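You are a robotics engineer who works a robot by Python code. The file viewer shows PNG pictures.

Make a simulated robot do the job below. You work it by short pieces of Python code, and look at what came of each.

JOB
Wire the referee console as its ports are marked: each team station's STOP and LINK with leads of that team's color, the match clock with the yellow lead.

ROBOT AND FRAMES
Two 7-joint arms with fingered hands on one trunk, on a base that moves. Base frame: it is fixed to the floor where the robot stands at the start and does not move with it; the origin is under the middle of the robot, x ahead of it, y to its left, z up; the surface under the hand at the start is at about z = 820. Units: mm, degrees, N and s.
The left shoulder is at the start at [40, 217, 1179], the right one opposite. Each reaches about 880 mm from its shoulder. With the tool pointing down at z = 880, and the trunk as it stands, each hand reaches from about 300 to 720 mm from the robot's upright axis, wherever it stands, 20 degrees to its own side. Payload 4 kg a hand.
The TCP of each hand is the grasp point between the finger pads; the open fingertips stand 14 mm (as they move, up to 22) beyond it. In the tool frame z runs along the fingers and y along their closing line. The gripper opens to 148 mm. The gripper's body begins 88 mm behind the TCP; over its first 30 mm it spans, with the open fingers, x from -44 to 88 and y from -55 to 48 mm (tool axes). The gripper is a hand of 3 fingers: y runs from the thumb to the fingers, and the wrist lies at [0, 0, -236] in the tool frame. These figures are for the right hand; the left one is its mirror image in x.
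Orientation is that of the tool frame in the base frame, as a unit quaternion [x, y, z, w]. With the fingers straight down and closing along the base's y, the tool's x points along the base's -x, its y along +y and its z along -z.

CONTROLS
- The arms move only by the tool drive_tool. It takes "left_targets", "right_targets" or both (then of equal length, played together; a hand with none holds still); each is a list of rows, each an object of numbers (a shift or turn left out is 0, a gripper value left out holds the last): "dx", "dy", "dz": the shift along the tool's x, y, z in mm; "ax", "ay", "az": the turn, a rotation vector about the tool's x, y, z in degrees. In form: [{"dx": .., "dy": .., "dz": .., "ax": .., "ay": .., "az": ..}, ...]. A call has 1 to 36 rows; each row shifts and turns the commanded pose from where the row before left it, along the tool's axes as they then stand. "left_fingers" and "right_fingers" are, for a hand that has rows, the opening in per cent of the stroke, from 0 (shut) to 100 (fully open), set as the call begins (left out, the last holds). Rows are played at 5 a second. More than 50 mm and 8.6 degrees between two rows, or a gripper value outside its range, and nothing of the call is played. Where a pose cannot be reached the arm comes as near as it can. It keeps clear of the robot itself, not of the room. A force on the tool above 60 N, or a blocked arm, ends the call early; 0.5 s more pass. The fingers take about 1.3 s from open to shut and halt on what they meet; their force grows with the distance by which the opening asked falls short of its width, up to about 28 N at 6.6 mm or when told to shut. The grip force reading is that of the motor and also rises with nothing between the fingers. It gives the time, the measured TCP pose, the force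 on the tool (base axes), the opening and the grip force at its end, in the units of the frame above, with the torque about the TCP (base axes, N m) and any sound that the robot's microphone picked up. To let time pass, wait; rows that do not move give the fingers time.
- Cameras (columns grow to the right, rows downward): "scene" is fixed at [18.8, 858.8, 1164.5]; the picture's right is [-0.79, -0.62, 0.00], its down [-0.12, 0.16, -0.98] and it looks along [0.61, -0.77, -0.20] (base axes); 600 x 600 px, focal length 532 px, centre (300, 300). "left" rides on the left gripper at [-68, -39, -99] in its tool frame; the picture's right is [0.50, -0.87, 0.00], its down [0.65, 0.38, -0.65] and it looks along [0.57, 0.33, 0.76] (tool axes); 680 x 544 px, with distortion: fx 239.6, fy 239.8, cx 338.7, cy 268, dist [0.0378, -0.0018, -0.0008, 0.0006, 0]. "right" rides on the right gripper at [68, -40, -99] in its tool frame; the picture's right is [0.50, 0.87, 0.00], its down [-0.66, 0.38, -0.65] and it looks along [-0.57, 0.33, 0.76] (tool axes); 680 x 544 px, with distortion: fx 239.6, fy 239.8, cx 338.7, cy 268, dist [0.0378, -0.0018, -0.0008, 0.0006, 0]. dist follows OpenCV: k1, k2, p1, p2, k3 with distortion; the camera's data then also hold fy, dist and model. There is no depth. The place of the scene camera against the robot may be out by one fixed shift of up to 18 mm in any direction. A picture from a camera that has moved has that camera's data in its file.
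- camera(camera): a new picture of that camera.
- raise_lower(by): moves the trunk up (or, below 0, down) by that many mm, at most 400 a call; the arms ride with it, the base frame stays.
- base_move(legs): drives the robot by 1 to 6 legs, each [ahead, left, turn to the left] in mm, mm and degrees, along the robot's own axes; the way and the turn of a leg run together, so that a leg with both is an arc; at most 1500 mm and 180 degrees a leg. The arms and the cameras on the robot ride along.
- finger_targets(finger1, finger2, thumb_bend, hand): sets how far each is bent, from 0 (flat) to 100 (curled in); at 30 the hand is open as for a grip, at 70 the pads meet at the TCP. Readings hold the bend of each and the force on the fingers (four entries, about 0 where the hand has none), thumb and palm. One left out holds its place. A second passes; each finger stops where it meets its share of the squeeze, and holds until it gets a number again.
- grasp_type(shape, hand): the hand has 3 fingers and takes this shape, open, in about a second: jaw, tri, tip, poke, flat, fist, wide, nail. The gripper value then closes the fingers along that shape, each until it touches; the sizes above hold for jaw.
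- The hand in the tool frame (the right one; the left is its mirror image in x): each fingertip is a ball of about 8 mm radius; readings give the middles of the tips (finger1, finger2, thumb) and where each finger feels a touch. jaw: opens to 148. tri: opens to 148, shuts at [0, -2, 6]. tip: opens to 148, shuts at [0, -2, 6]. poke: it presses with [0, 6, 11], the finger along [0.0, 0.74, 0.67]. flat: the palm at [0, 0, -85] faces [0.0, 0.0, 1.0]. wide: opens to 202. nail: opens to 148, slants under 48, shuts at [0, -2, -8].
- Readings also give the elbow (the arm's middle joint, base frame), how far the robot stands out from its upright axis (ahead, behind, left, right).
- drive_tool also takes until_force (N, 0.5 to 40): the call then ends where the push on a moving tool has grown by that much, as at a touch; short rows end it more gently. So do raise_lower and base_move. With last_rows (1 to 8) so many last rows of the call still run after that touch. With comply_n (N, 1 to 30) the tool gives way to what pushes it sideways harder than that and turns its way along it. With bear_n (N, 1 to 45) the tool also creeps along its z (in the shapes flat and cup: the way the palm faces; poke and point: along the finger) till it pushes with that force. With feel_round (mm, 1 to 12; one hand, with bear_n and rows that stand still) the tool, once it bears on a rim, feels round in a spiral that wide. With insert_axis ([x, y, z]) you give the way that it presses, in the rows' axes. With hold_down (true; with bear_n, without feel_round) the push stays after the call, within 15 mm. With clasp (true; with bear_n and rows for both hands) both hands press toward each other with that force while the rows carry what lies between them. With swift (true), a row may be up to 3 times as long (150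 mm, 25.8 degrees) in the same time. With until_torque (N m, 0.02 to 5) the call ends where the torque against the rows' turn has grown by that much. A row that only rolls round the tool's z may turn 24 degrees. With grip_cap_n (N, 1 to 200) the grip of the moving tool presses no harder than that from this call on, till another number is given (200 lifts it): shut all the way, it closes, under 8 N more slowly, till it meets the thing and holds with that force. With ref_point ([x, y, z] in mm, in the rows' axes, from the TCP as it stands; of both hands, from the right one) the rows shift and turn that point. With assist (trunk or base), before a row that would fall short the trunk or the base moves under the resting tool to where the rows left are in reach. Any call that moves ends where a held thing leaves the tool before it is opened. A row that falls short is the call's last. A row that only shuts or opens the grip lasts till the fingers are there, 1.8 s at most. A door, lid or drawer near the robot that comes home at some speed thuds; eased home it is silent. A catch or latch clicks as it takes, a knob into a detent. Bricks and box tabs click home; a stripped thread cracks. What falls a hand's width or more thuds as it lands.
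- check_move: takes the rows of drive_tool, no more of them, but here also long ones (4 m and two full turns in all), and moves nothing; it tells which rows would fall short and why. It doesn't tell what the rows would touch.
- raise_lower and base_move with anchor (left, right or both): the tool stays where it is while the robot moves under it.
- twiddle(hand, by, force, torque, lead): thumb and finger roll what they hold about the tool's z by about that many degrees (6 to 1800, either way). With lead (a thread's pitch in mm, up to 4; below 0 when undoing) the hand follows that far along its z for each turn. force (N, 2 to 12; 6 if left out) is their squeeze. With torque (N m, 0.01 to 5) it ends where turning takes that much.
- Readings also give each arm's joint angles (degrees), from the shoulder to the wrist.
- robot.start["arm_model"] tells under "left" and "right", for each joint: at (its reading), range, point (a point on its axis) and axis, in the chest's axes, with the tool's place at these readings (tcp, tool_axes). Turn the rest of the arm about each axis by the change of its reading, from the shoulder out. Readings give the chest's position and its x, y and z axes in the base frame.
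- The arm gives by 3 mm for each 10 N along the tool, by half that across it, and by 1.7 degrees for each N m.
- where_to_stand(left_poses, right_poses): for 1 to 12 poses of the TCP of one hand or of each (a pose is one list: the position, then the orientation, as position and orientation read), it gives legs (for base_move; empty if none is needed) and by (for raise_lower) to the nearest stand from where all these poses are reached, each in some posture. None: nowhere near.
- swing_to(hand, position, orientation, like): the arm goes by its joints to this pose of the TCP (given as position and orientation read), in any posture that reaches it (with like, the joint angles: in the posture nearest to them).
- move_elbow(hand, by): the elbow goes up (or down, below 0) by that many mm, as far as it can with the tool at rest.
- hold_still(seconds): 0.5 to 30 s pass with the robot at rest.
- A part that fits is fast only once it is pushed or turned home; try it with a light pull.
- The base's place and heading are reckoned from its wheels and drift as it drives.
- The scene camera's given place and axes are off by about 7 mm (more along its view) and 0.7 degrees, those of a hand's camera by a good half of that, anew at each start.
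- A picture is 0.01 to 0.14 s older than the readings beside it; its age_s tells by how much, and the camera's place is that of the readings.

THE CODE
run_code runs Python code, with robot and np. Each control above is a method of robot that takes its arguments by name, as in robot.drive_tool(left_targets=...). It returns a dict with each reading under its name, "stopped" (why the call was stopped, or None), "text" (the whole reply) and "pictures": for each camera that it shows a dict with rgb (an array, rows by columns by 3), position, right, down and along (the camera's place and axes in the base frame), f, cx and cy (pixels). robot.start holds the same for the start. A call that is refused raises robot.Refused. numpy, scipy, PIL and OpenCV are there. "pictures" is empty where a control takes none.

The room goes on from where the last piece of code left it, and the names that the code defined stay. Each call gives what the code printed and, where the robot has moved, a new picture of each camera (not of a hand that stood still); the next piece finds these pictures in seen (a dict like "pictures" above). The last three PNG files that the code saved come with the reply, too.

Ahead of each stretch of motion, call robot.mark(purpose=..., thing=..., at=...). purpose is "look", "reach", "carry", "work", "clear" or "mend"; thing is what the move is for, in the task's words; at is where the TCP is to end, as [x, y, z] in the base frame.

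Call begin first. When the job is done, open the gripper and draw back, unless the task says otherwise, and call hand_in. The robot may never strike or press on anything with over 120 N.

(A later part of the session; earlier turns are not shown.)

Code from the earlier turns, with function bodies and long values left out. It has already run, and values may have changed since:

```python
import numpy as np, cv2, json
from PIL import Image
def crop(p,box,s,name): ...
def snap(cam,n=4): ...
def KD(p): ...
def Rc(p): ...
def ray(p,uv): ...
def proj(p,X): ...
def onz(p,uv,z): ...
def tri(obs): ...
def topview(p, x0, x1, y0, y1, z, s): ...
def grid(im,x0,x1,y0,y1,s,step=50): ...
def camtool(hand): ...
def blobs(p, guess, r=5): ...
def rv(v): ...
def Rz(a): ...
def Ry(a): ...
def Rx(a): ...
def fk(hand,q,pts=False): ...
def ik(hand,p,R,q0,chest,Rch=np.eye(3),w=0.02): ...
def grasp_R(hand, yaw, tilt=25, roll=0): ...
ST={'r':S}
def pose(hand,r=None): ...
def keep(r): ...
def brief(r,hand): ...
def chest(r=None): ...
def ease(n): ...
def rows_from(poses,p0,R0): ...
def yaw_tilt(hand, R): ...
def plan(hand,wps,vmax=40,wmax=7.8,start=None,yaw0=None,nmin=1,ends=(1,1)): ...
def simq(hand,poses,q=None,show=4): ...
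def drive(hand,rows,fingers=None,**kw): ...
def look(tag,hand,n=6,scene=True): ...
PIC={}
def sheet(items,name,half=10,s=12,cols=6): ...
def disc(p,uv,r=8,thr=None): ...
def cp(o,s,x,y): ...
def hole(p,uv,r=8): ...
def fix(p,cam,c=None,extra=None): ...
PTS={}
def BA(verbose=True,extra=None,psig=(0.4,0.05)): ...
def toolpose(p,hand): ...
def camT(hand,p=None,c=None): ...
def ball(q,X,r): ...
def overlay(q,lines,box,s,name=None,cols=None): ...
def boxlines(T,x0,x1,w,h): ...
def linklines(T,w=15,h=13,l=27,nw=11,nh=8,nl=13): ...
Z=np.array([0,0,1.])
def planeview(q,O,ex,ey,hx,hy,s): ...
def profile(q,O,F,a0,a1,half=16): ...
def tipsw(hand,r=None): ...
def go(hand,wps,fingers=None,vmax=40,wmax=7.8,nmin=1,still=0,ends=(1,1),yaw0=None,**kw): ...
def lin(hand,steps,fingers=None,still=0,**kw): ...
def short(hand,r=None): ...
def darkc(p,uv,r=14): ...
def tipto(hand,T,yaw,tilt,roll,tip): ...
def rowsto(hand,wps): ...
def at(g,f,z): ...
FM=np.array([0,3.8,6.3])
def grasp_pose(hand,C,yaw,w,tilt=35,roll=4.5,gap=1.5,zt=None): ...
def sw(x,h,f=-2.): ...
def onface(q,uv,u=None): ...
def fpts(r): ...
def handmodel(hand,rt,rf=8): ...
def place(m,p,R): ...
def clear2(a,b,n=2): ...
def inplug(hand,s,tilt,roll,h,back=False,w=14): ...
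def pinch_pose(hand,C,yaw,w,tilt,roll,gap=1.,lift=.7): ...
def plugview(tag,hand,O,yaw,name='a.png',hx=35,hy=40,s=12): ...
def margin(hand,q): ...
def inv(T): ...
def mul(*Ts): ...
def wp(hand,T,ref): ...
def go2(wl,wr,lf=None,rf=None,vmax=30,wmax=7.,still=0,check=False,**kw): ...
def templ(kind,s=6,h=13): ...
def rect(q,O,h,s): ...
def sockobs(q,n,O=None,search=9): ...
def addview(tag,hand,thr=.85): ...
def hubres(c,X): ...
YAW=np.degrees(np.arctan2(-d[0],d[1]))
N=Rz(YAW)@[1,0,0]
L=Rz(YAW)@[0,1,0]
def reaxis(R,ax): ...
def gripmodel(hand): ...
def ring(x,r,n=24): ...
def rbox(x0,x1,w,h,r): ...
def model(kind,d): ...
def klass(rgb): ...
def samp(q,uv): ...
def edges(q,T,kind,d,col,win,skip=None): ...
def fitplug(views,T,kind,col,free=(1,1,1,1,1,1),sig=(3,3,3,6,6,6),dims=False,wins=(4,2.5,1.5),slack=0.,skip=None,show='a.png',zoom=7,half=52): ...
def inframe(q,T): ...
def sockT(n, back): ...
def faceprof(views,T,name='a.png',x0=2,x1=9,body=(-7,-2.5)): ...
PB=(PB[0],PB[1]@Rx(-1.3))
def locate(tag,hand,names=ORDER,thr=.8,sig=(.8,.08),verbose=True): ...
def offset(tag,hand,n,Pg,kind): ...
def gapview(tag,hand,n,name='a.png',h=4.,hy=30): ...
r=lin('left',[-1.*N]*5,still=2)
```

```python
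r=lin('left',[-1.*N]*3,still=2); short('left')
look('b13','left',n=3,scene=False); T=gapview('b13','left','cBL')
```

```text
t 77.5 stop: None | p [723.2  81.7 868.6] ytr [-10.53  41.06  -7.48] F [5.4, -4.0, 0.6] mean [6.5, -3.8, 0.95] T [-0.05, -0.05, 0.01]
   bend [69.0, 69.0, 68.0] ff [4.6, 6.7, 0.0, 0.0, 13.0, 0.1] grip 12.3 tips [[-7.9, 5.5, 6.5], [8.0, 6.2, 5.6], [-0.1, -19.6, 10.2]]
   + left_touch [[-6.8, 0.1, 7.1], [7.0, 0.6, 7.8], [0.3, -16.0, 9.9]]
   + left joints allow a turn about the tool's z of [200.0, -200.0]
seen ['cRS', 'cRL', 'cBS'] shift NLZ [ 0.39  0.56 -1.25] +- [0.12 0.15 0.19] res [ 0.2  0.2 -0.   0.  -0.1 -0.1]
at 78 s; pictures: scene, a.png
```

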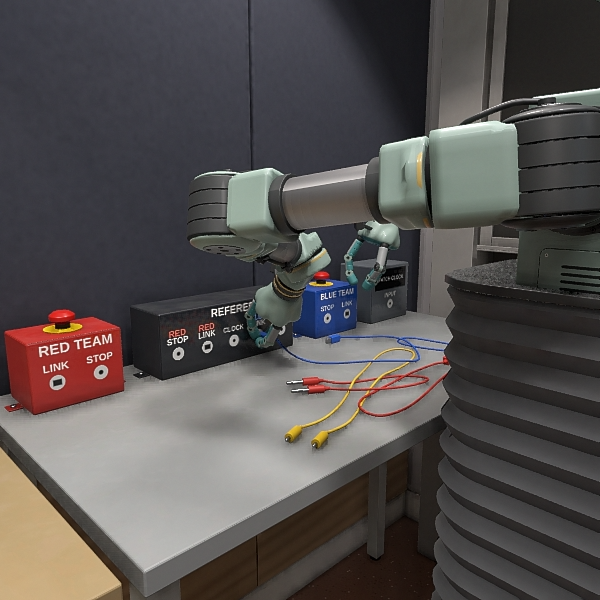

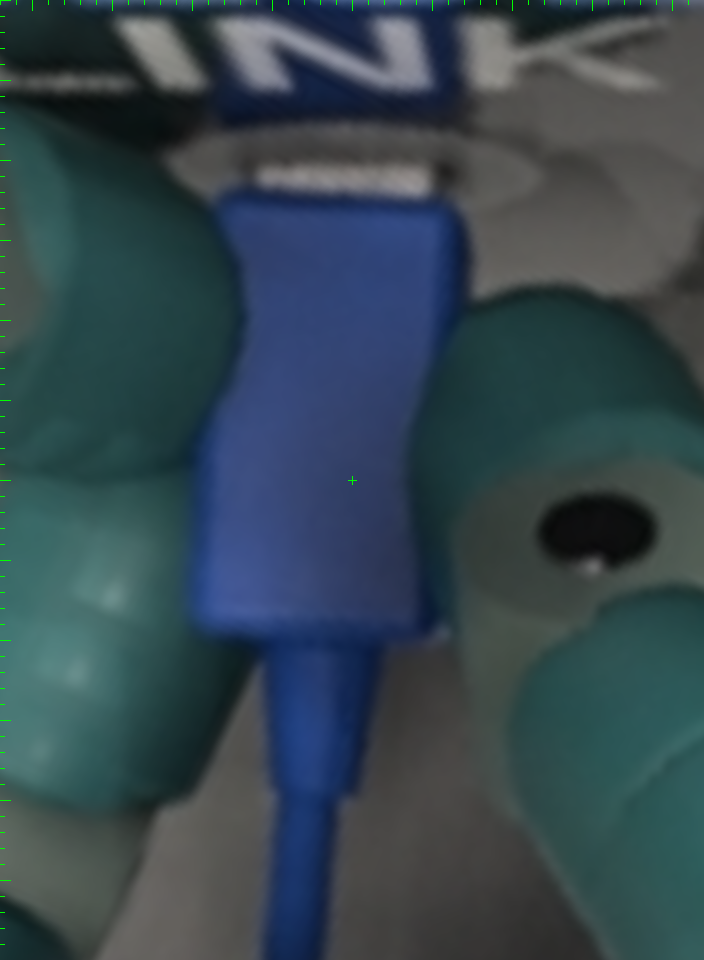

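```python
r=lin('left',[1.5*N]*4+[1.*N]*3,still=3); short('left')
look('b14','left',n=3,scene=False); T=gapview('b14','left','cBL')
```

```text
t 79.7 stop: None | p [724.6  81.2 868.6] ytr [-10.61  40.49  -7.5 ] F [-7.8, 1.3, 1.5] mean [-7.99, 1.11, 1.39] T [0.0, 0.03, -0.11]
   bend [70.0, 69.0, 67.0] ff [9.0, 10.6, 0.1, 0.0, 18.4, 0.0] grip 18.9 tips [[-6.9, 3.7, 6.4], [7.8, 4.0, 6.5], [-0.3, -20.4, 9.0]]
   + left_touch [[-7.1, -1.2, 10.8], [7.6, -1.2, 7.4], [0.3, -17.2, 9.4]]
   + left joints allow a turn about the tool's z of [200.0, -200.0]
seen ['cRL', 'cBS'] shift NLZ [-0.08 -1.25  0.02] +- [0.13 0.14 0.2 ] res [ 0.1  0.1 -0.  -0.1]
at 80 s; pictures: scene, a.png
```

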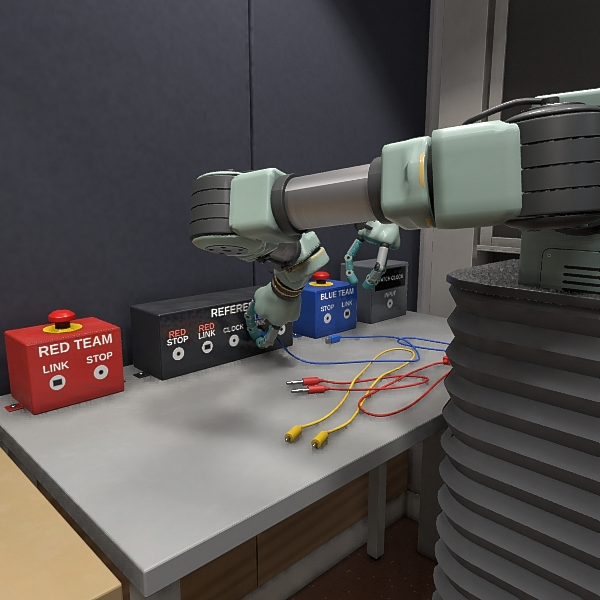

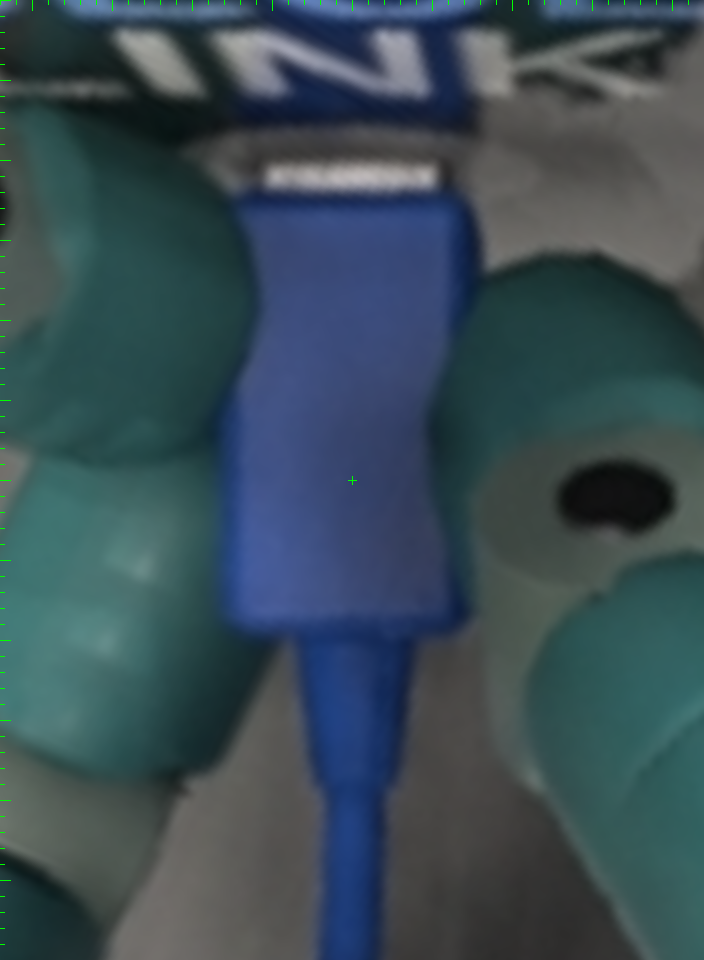

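```python
def tipsP(hand,n,gap=0,T=None):
    T=T or pose(hand); t=T[0]+np.array(ST['r'][hand+'_fingertips'])@T[1].T
    return (t-(PTS[n]-gap*N))@np.array([N,L,Z]).T
print(tipsP('left','cBL',1.9,T))
r=lin('left',[-2*N,-2*N])
r=keep(robot.finger_targets(thumb_bend=60,hand='left')); short('left')
t=tipsP('left','cBL',1.9); print(t)
back=t[0,0]+36.; dz=3.5-t[0,2]; dl=9.8-t[0,1]; print(back,dz,dl)
r=lin('left',[-back*.15*N+1.*L,-back*.3*N+dz*.3*Z,-back*.3*N+dz*.4*Z,-back*.25*N+dz*.3*Z+(dl-1)*.3*L,(dl-1)*.7*L],until_force=5.)
r=keep(robot.finger_targets(thumb_bend=66,hand='left')); short('left')
look('b15','left',n=3,scene=False); T=gapview('b15','left','cBL',hy=36); print(tipsP('left','cBL',1.9,T))
```

```text
[[ -8.18  13.28   3.37]
 [-19.34  12.88  -6.2 ]
 [-12.73 -11.24   0.28]]
t 81.8 stop: None | p [725.3  83.  868.1] ytr [-10.52  40.85  -7.51] F [0.0, 1.0, -0.2] mean [-0.74, 0.94, 0.46] T [0.01, -0.01, -0.01]
   bend [70.0, 70.0, 60.0] ff [1.7, 1.7, 0.0, 0.0, 0.0, 0.1] grip 2.1 tips [[-6.9, 3.7, 6.4], [6.9, 3.9, 5.8], [0.8, -33.6, 8.9]]
   + left_touch [[-2.9, -0.2, 7.3], [4.6, -0.3, 6.8], None]
[[ -9.31  14.59   2.72]
 [-20.18  14.2   -5.8 ]
 [-15.36 -23.05   0.73]]
26.686167292190156 0.7758766111892328 -4.7887946259873
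t 83.7 stop: None | p [725.   79.5 869.1] ytr [-10.63  40.85  -7.47] F [-0.1, -3.4, 1.4] mean [-0.63, -2.07, 0.83] T [0.02, -0.02, -0.03]
   bend [68.0, 68.0, 66.0] ff [11.1, 12.5, 0.0, 0.0, 26.3, 0.0] grip 25.0 tips [[-7.6, 7.8, 6.7], [7.7, 7.7, 7.2], [0.1, -17.5, 6.9]]
   + left_touch [[-6.1, 2.1, 6.8], [7.1, 3.0, 7.2], [0.0, -13.3, 6.5]]
seen ['cRS', 'cRL', 'cBS'] shift NLZ [-0.15 -0.26 -2.  ] +- [0.11 0.14 0.19] res [ 0.1  0.1 -0.  -0.  -0.  -0. ]
[[ -7.18  15.12   3.41]
 [-18.48  14.26  -6.89]
 [-14.2  -10.31   1.55]]
at 84 s; pictures: scene, a.png
```

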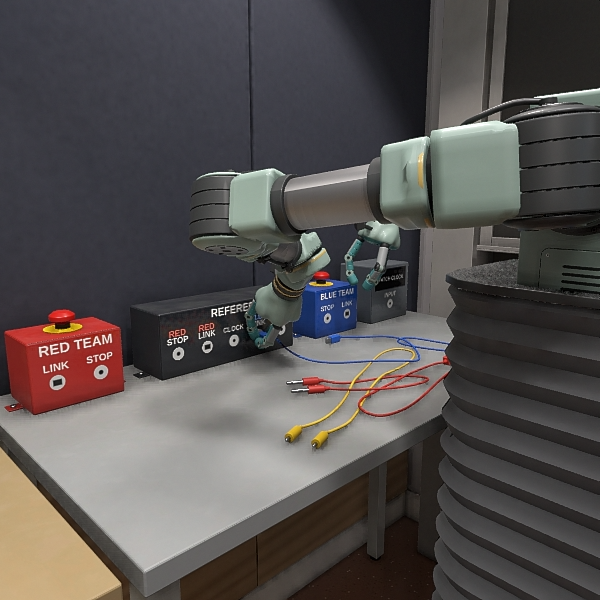

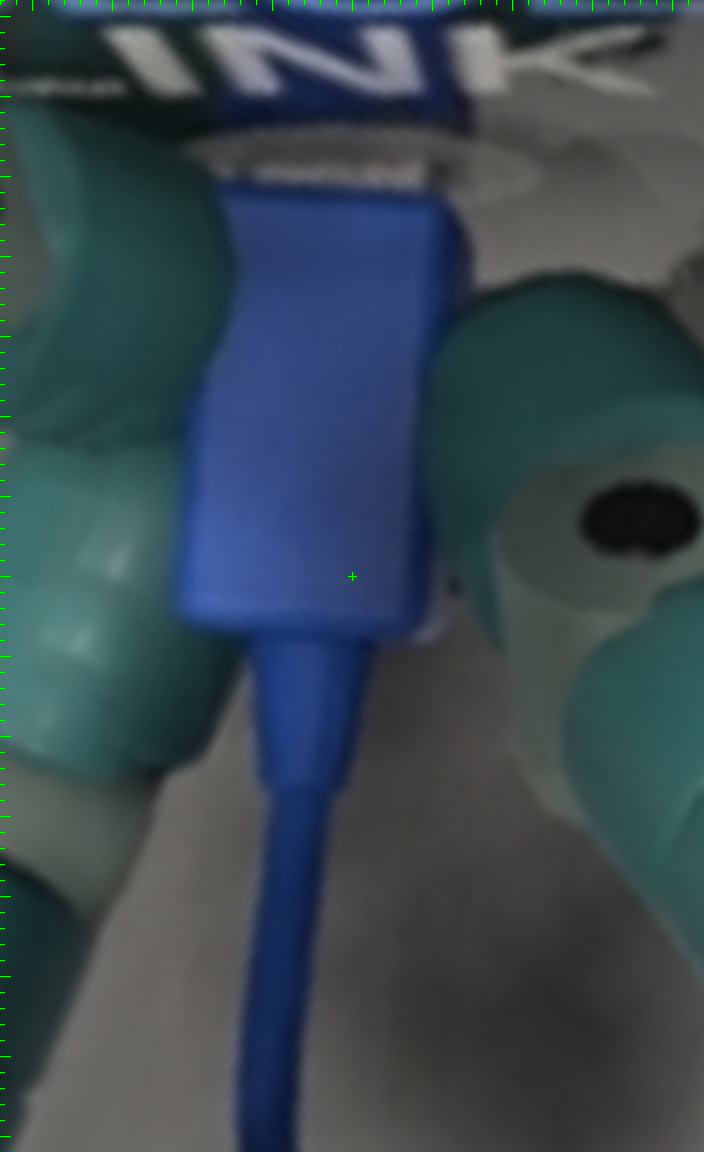

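```python
robot.mark(purpose='work',thing='blue LINK plug: press it home in the console',at=[700,80,868])
r=keep(robot.finger_targets(thumb_bend=58,hand='left')); short('left')
r=lin('left',[2*L,2*L-1*N,-5*N,-8*N,-8*N,-5*N-2*L],until_force=8.); short('left')
look('b16','left',n=3,scene=False); T=gapview('b16','left','cBL',hy=36); print(tipsP('left','cBL',1.3,T))
```

```text
t 85.1 stop: None | p [724.6  81.8 868.1] ytr [-10.62  40.7   -7.48] F [-0.4, 0.6, 0.1] mean [0.27, 0.72, 0.13] T [0.0, -0.02, -0.03]
   bend [69.0, 69.0, 57.0] ff [0.3, 0.0, 0.1, 0.0, 0.1, 0.0] grip 0.0 tips [[-7.9, 4.5, 6.0], [7.0, 4.1, 6.3], [-0.5, -32.2, 6.4]]
   + left_touch [[-28.7, 12.6, -2.9], None, None]
t 87.2 stop: None | p [698.3  88.3 868. ] ytr [-10.62  40.7   -7.48] F [0.7, -0.5, -0.1] mean None T [-0.03, -0.03, 0.05]
   bend [70.0, 70.0, 57.0] ff [0.0, 0.0, 0.1, 0.0, 0.1, 0.1] grip 0.1 tips [[-7.6, 3.9, 5.8], [7.8, 3.9, 5.7], [-0.5, -32.2, 6.4]]
   + left joints allow a turn about the tool's z of [200.0, -190.0]
seen ['cRS', 'cRL', 'cC', 'cBS'] shift NLZ [ 0.95  0.02 -0.39] +- [0.12 0.13 0.17] res [-0.   0.1 -0.1 -0.1  0.2 -0.1 -0.1 -0. ]
[[-35.79  15.99   4.49]
 [-47.58  15.25  -5.39]
 [-42.51 -20.19   4.15]]
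at 87 s; pictures: scene, left, a.png
```

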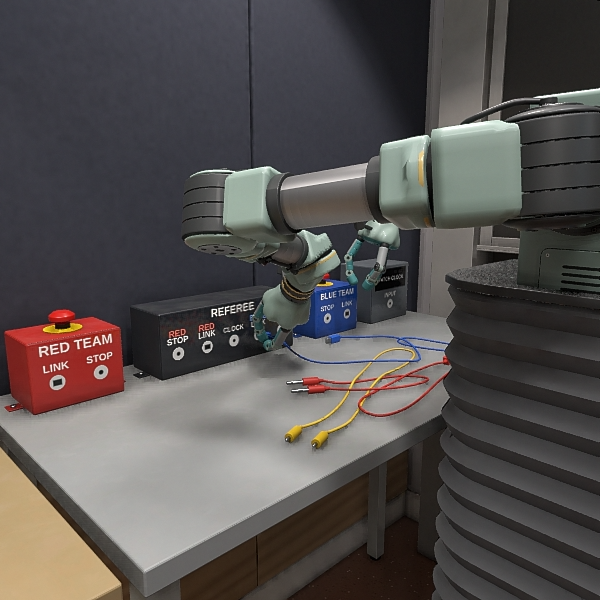

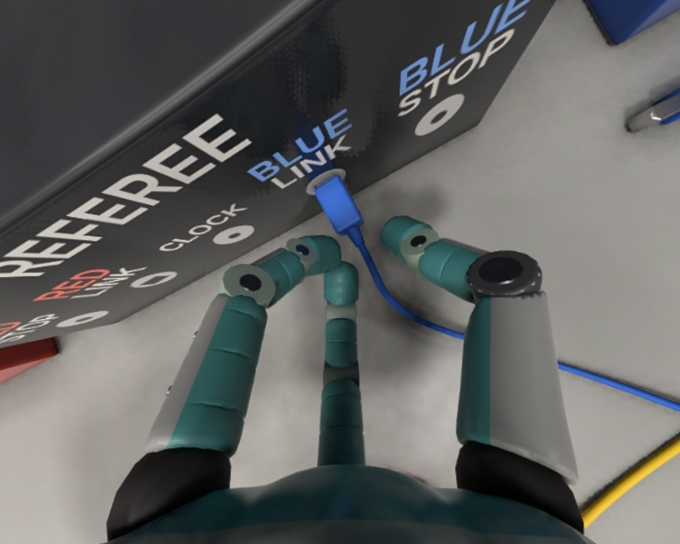

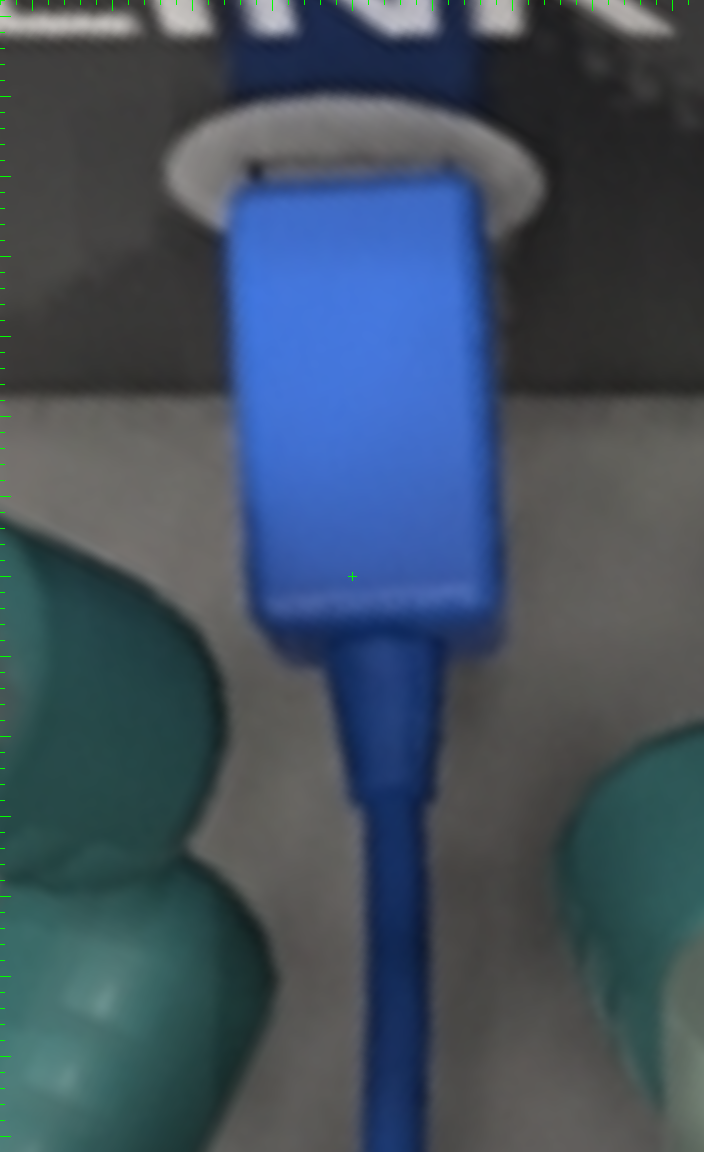

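```python
r=lin('left',[-3*L+.5*Z,-3.5*L+.3*Z,-2.5*L]+[1.5*N]*12,until_force=18.); short('left')
look('b17','left',n=3,scene=False); T=gapview('b17','left','cBL',hy=36); print(tipsP('left','cBL',0,T))
```

```text
t 90.5 stop: None | p [711.8  78.3 869.2] ytr [-10.4   40.59  -7.57] F [-4.3, 4.5, 0.5] mean None T [-0.01, -0.03, 0.05]
   bend [62.0, 69.0, 57.0] ff [2.8, 3.4, 0.0, 0.1, 0.0, 0.0] grip 3.0 tips [[-19.2, 7.9, 11.4], [7.8, 3.9, 5.7], [-0.5, -32.2, 6.4]]
   + left_touch [[-19.3, 1.8, 12.9], [5.1, 0.0, 9.8], None]
   + left joints allow a turn about the tool's z of [200.0, -200.0]
seen ['cRS', 'cRL', 'cBS'] shift NLZ [-0.53 -0.27  0.71] +- [0.12 0.15 0.2 ] res [ 0.1  0.2 -0.1  0.  -0.  -0.1]
[[ -9.31  12.14   7.63]
 [-33.73   7.53  -5.  ]
 [-28.57 -27.89   4.56]]
at 91 s; pictures: scene, left, a.png
```

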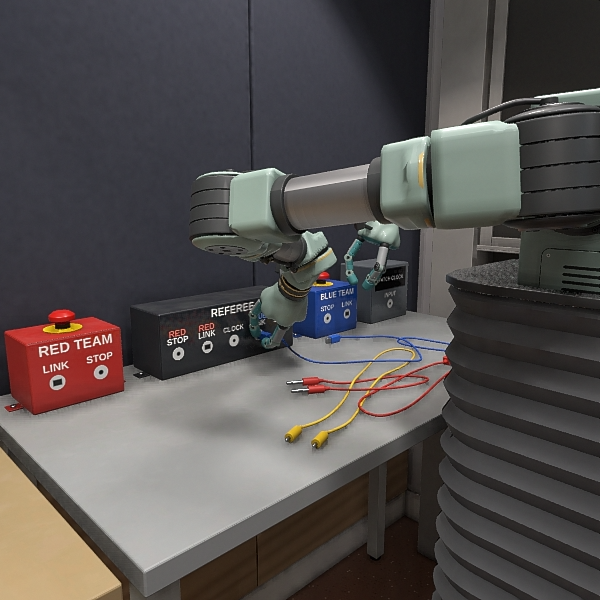

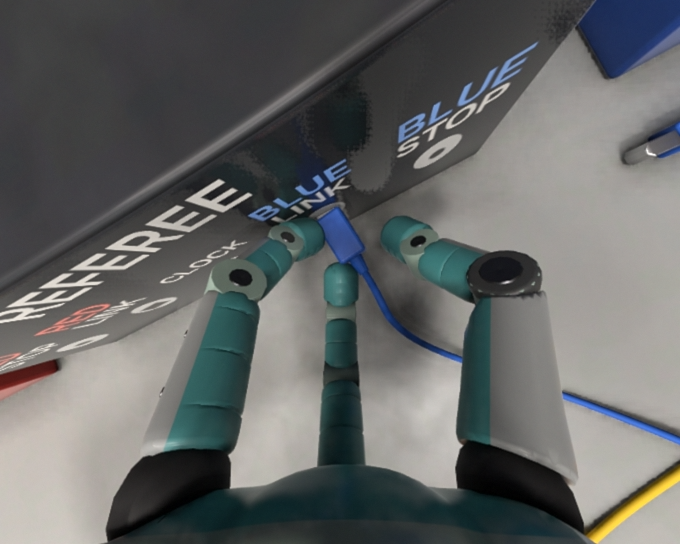

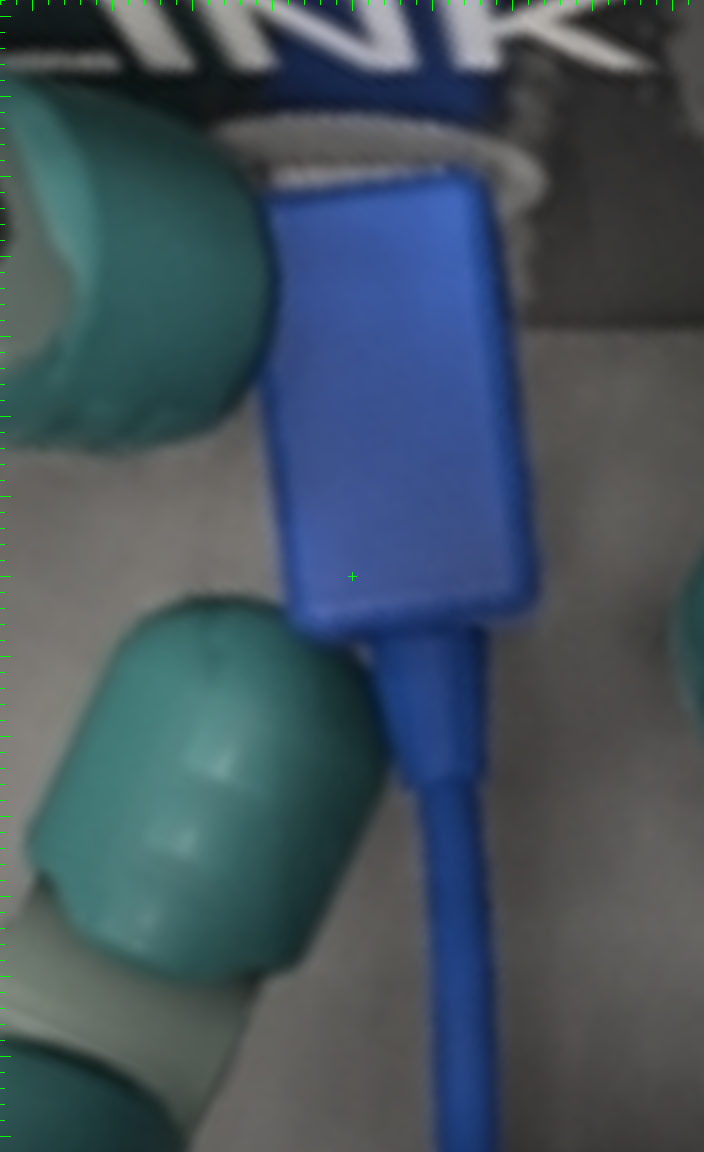

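```python
import inspect
look('s0','left')
from PIL import Image
Image.fromarray(PIC['s0']['left']['rgb'].astype(np.uint8)).resize((1360,1088)).save('a.png')
Image.fromarray(PIC['s0']['scene']['rgb'].astype(np.uint8)).resize((1200,1200)).save('b.png')
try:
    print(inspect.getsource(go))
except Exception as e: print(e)
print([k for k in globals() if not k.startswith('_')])
print(PIC['s0'].keys())
```

```text
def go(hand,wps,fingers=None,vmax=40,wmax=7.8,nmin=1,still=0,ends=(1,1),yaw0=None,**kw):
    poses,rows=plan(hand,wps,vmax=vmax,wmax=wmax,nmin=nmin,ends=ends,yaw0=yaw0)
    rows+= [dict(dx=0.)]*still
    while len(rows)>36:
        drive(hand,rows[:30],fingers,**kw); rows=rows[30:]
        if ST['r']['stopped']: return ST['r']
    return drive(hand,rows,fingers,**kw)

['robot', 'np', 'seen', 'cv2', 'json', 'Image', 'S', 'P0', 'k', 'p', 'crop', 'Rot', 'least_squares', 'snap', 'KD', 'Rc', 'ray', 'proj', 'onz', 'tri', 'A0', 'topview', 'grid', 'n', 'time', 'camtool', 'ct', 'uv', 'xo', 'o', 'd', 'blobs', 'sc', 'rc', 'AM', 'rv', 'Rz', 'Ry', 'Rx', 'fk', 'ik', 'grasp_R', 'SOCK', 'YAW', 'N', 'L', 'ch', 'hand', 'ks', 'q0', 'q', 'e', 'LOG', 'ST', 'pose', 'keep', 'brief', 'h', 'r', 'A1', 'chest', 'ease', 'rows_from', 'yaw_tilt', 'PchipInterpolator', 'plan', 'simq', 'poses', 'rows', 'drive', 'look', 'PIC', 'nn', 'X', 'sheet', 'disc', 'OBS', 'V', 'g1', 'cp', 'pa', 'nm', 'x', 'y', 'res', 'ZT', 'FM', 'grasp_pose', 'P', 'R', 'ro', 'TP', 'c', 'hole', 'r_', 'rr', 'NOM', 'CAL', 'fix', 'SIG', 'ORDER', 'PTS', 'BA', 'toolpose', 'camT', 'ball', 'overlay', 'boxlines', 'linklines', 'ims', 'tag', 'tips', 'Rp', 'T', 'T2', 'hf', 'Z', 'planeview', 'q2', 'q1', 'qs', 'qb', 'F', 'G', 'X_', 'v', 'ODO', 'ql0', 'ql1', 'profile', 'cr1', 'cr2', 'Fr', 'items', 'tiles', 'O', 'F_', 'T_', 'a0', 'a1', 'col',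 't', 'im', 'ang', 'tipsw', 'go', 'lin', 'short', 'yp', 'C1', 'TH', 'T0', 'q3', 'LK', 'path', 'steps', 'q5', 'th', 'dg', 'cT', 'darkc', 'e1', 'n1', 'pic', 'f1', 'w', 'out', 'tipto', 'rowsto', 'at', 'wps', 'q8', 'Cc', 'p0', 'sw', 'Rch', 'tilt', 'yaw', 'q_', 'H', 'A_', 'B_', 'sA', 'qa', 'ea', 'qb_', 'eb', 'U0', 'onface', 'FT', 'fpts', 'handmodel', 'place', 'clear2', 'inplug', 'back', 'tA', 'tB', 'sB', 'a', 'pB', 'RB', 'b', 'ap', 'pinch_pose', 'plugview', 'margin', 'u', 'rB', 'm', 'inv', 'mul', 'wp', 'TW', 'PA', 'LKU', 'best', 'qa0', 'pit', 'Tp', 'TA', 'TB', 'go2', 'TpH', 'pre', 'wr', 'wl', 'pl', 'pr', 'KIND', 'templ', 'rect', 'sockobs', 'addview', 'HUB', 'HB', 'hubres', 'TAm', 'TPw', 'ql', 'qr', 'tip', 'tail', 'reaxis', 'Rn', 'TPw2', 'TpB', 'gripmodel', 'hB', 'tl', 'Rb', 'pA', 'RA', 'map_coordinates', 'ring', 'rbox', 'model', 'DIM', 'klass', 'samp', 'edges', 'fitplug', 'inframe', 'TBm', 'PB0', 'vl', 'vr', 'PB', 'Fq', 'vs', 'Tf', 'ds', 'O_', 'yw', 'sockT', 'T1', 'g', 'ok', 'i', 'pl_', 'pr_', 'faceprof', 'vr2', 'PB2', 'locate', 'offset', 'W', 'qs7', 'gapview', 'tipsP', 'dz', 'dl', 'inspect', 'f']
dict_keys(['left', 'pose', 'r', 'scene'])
at 91 s; pictures: a.png, b.png
```

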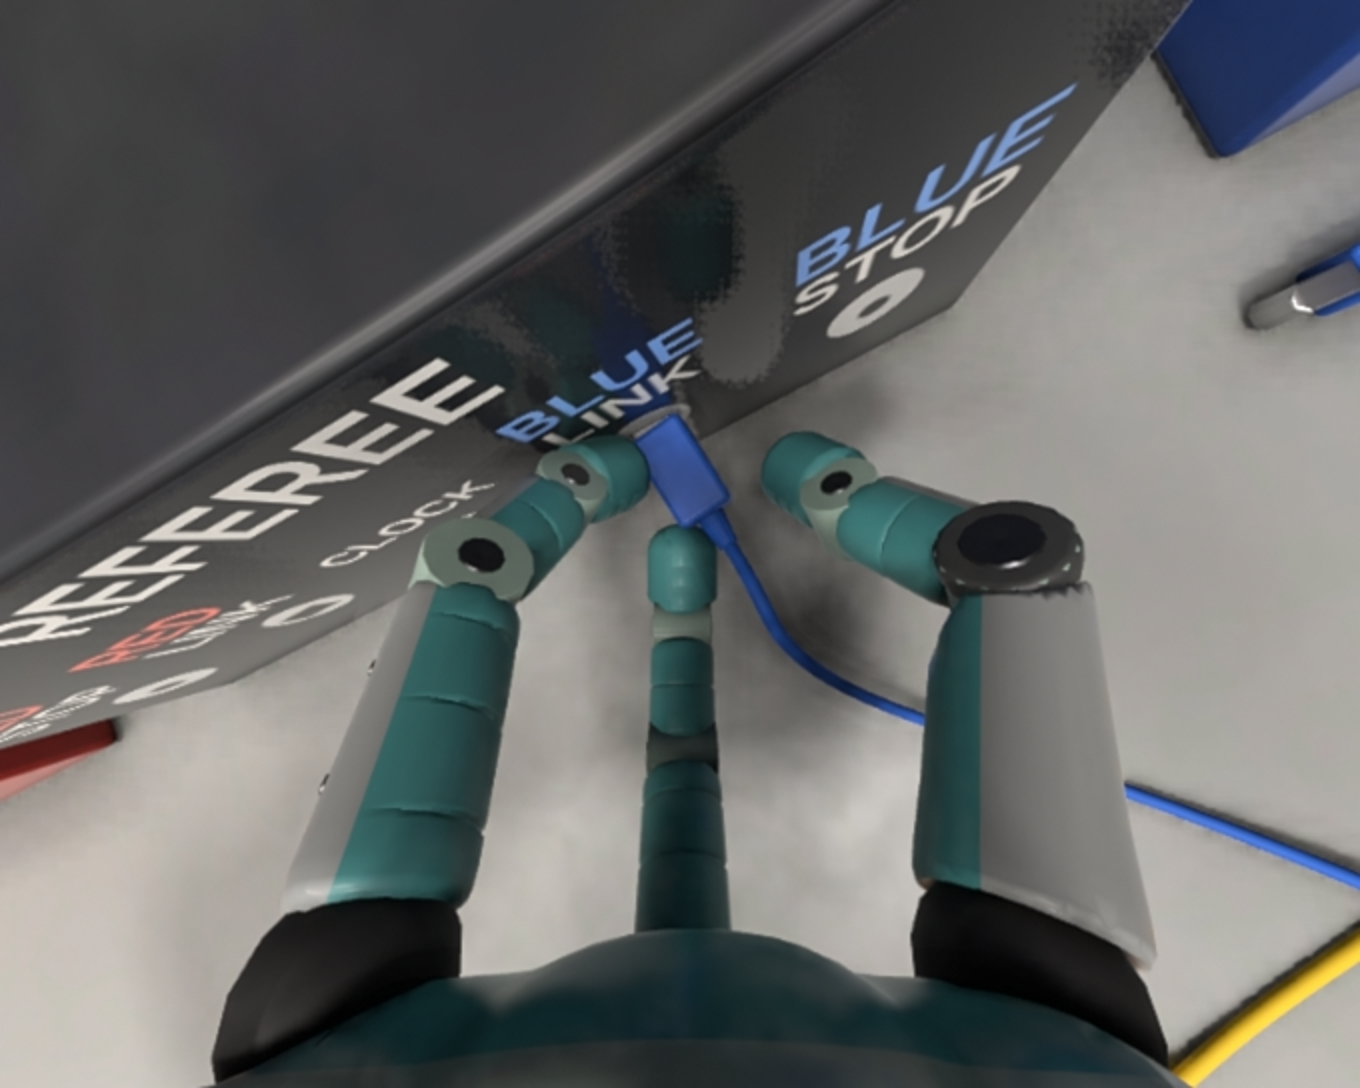

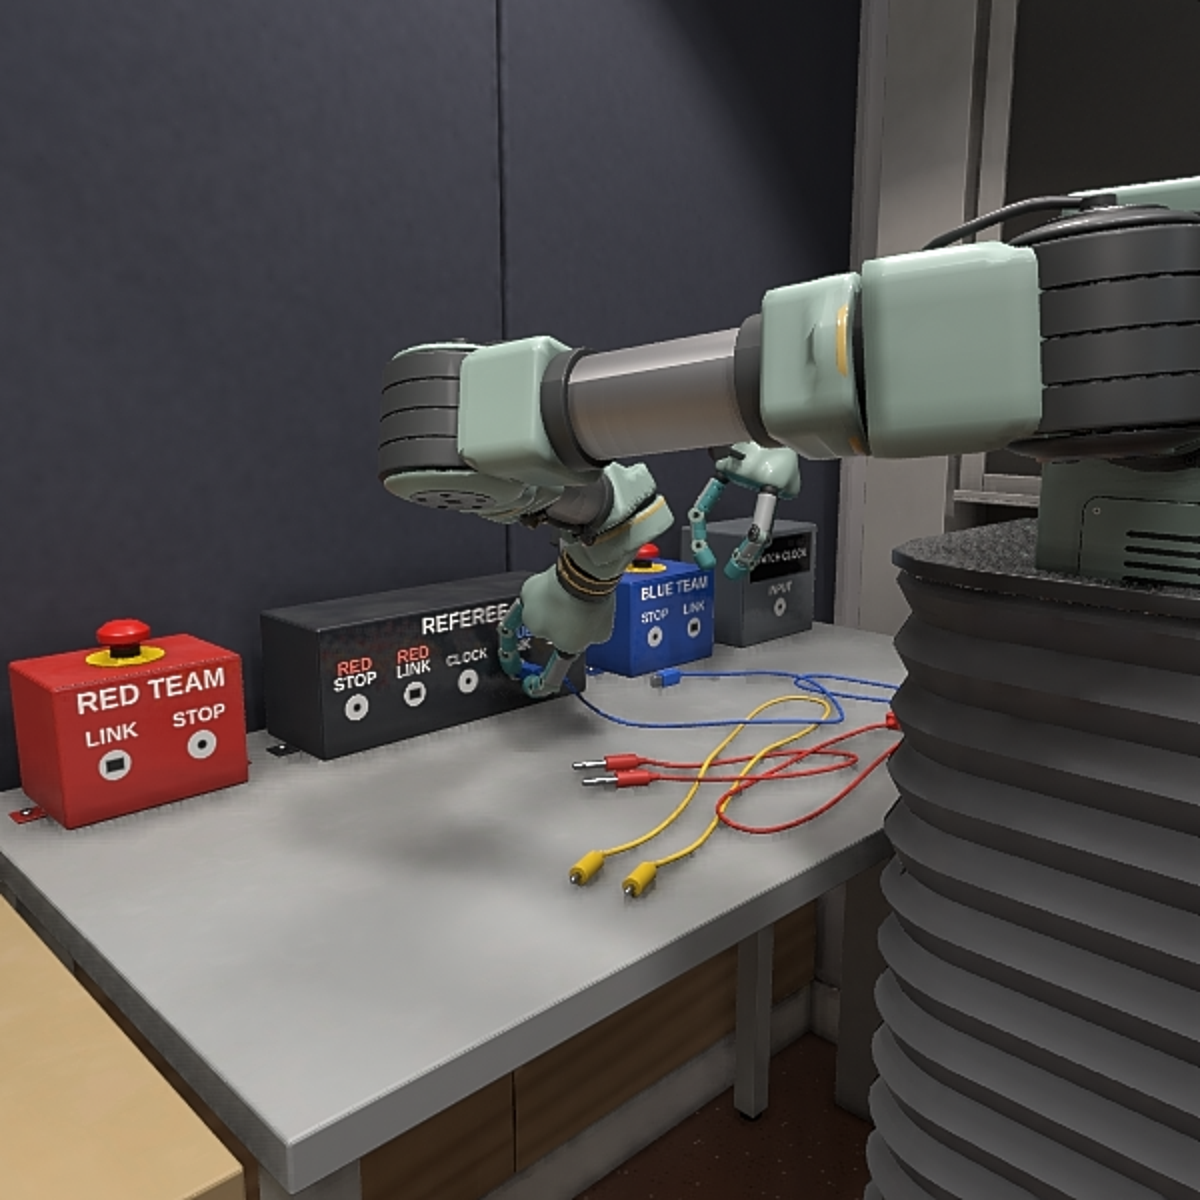

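```python
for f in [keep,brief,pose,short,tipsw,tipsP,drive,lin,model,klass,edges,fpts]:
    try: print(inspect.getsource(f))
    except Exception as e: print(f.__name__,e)
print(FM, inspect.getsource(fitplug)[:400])
print(tipsP('left','cBL',1))
```

```text
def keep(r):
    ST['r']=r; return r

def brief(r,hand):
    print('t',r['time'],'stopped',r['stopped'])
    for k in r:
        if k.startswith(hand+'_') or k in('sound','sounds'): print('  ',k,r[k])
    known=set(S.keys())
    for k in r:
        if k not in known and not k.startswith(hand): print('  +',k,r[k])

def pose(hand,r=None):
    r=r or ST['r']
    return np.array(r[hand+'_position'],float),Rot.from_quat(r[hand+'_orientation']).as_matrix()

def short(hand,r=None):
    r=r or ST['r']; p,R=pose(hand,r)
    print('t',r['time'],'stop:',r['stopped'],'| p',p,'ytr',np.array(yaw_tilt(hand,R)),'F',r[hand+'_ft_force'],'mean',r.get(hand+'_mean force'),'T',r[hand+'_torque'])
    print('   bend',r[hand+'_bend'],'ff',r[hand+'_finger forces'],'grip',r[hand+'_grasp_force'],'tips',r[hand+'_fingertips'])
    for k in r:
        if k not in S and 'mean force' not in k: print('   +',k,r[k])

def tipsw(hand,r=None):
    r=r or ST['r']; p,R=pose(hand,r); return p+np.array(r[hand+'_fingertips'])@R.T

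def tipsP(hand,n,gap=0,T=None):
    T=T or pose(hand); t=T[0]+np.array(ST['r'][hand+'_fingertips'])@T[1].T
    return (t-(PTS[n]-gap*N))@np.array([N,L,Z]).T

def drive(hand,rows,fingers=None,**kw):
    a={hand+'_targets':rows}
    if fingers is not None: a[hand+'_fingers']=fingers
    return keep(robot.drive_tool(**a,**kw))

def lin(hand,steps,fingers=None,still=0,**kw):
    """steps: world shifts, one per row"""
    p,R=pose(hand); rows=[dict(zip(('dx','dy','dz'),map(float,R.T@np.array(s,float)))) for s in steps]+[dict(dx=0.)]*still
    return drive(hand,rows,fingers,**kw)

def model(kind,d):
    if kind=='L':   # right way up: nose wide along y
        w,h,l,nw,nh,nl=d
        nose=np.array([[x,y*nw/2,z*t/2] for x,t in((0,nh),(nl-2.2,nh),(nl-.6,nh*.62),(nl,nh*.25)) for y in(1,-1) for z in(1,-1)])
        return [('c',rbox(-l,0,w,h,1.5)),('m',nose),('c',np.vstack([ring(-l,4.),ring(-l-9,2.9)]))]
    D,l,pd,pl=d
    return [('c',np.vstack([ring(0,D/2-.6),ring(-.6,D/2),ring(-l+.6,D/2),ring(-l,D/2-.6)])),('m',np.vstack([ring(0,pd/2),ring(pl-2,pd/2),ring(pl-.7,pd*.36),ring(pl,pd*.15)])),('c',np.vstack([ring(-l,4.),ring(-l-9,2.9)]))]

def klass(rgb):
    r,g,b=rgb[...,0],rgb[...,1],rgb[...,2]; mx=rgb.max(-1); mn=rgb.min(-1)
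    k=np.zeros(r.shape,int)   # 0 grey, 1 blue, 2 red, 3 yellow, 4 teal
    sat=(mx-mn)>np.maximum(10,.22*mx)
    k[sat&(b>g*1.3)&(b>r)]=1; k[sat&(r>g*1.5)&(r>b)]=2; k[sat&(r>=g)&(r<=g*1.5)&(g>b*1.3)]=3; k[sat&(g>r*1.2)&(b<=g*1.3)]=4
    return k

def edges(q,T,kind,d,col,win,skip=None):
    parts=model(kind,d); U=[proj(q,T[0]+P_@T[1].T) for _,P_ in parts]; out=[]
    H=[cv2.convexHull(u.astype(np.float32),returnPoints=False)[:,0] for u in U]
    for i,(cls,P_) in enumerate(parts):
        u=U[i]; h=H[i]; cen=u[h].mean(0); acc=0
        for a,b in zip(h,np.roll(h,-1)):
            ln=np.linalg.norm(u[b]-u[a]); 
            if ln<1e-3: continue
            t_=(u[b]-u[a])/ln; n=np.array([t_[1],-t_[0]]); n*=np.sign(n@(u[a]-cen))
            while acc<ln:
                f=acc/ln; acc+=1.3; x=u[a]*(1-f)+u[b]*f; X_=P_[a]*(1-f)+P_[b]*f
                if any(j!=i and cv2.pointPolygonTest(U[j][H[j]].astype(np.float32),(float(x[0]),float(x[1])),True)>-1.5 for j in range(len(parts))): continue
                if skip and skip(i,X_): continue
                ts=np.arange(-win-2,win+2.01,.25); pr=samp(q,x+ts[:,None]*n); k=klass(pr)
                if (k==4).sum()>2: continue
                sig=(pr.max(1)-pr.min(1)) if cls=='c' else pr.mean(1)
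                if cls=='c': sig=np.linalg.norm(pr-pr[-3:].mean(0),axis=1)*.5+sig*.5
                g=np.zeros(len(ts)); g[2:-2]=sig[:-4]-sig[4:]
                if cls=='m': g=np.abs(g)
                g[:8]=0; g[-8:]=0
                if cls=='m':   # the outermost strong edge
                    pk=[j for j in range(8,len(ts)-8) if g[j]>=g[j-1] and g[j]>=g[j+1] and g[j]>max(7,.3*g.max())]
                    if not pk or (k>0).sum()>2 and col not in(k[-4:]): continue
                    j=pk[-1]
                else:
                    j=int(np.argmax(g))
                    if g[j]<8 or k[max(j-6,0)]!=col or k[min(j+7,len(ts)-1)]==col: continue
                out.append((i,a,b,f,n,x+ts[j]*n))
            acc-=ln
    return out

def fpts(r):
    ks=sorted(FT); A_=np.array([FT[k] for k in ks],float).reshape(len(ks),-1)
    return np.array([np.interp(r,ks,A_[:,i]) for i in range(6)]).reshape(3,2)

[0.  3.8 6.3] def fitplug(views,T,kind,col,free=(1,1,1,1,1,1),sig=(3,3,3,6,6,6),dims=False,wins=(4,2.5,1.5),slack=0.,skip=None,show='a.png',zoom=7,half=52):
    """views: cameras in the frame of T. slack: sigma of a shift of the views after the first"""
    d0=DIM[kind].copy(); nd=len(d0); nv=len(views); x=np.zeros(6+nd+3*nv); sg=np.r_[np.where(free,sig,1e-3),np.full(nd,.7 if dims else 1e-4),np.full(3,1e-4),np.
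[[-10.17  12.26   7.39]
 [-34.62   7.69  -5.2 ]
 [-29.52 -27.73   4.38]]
at 91 s; pictures: none, as the robot has not moved
```

```python
T=locate('s0','left'); p,R=pose('left'); dT=T[0]-p; print(dT)
for sgn in(1,-1):
    Rt=grasp_R('left',YAW,40,0)@Rz(sgn*22.5)
    d=Rt@(np.array([0,-14.85,6])-np.array([-7.8,3.9,5.7])); print(sgn,d@np.array([N,L,Z]).T,yaw_tilt('left',Rt))
    if abs(d@N)<2: Rk=Rt
f1=PTS['cBL']-N-37*N+11.2*L+0.5*Z
Pk=f1-Rk@np.array([-7.8,3.9,5.7])-dT
print(Pk,p)
wps=[(p+5*L-2*N,*yaw_tilt('left',R)),wp('left',(Pk+3*L-1*N,Rk),YAW),wp('left',(Pk,Rk),YAW)]
poses,rows=plan('left',wps,vmax=8,wmax=6)
simq('left',poses,show=2)
hm=handmodel('left',32)
for P_,R_ in poses[::2]+poses[-1:]:
    m,l=place(hm,P_+dT,R_); g=728.5-(m[:,:3]@N+m[:,3]); i=np.argmin(np.where(m[:,2]-m[:,3]<946,g,99)); print(round(g[i],1),l[i], (P_+dT+np.array([[-7.8,3.9,5.7],[7.8,3.9,5.7],[0,-32,6]])@R_.T-PTS['cBL']+N)@np.array([N,L,Z]).T)
```

```text
seen ['cRS', 'cRL', 'cBS'] shift NLZ [-0.53 -0.27  0.71] +- [0.12 0.15 0.2 ] res [ 0.1  0.2 -0.1  0.  -0.  -0.1]
[ 1.84 -0.41  0.2 ]
1 [-10.82 -14.34  -9.47] (np.float64(-25.318751262469213), np.float64(37.78380818220762), np.float64(14.240002493449687))
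-1 [  0.17 -20.31  -0.25] (np.float64(9.890338988323906), np.float64(37.783808182207615), np.float64(-14.240002493449687))
[697.52  80.05 865.56] [711.8  78.3 869.2]
0 [711.  82. 869.] [  83.   22. -105.   92. -159.   69.  -18.] 0.0
2 [703.  83. 868.] [  83.   20. -104.   93. -162.   76.  -10.] 0.0
4 [697.  83. 866.] [  82.   18. -103.   93. -164.   83.   -2.] 0.0
5 [698.  80. 866.] [  82.   18. -103.   93. -164.   83.   -1.] 0.0
14.9 f-1 [[-22.11  12.17   5.06]
 [-34.    11.39  -5.  ]
 [-29.53 -23.81   4.53]]
23.9 thnail [[-30.74  13.77   2.99]
 [-42.53  10.59  -6.73]
 [-32.42 -22.9    4.5 ]]
24.1 thnail [[-37.61  14.26   0.64]
 [-48.71   8.44  -8.65]
 [-32.8  -21.96   4.47]]
23.1 thnail [[-37.    11.2    0.5 ]
 [-48.04   5.23  -8.76]
 [-31.8  -24.95   4.47]]
at 91 s; pictures: none, as the robot has not moved
```

```python
robot.mark(purpose='work',thing='blue LINK plug at the console',at=[float(v) for v in Pk])
r=go('left',wps,vmax=8,wmax=6,still=1); short('left')
look('s1','left',scene=False); T=gapview('s1','left','cBL'); print(tipsP('left','cBL',1,T))
crop(PIC['s1']['left'],(240,170,440,350),5,'b.png')
```

```text
t 91.7 stop: stopped in row 4 (left hand): the held thing left the tool; the commanded pose is now the measured one | p [711.1  83.3 869.2] ytr [-5.52 40.27 -9.36] F [-0.7, 0.7, 0.2] mean None T [0.03, -0.02, -0.02]
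   bend [62.0, 70.0, 57.0] ff [0.1, 0.1, 0.0, 0.0, 0.1, 0.0] grip 0.0 tips [[-18.1, 5.2, 9.4], [7.1, 2.5, 6.0], [-0.5, -32.2, 6.4]]
   + left joints allow a turn about the tool's z of [200.0, -190.0]
   + stopped in row 4 (left hand) the held thing left the tool; the commanded pose is now the measured one
seen ['cRS', 'cRL', 'cC', 'cBS'] shift NLZ [ 0.21 -0.85 -0.07] +- [0.11 0.13 0.17] res [ 0.1  0.2 -0.1  0.   0.2 -0.1 -0.1 -0.2]
[[-13.88  15.55   6.83]
 [-35.08   9.76  -6.25]
 [-27.6  -23.45   3.91]]
at 92 s; pictures: scene, left, a.png, b.png
```

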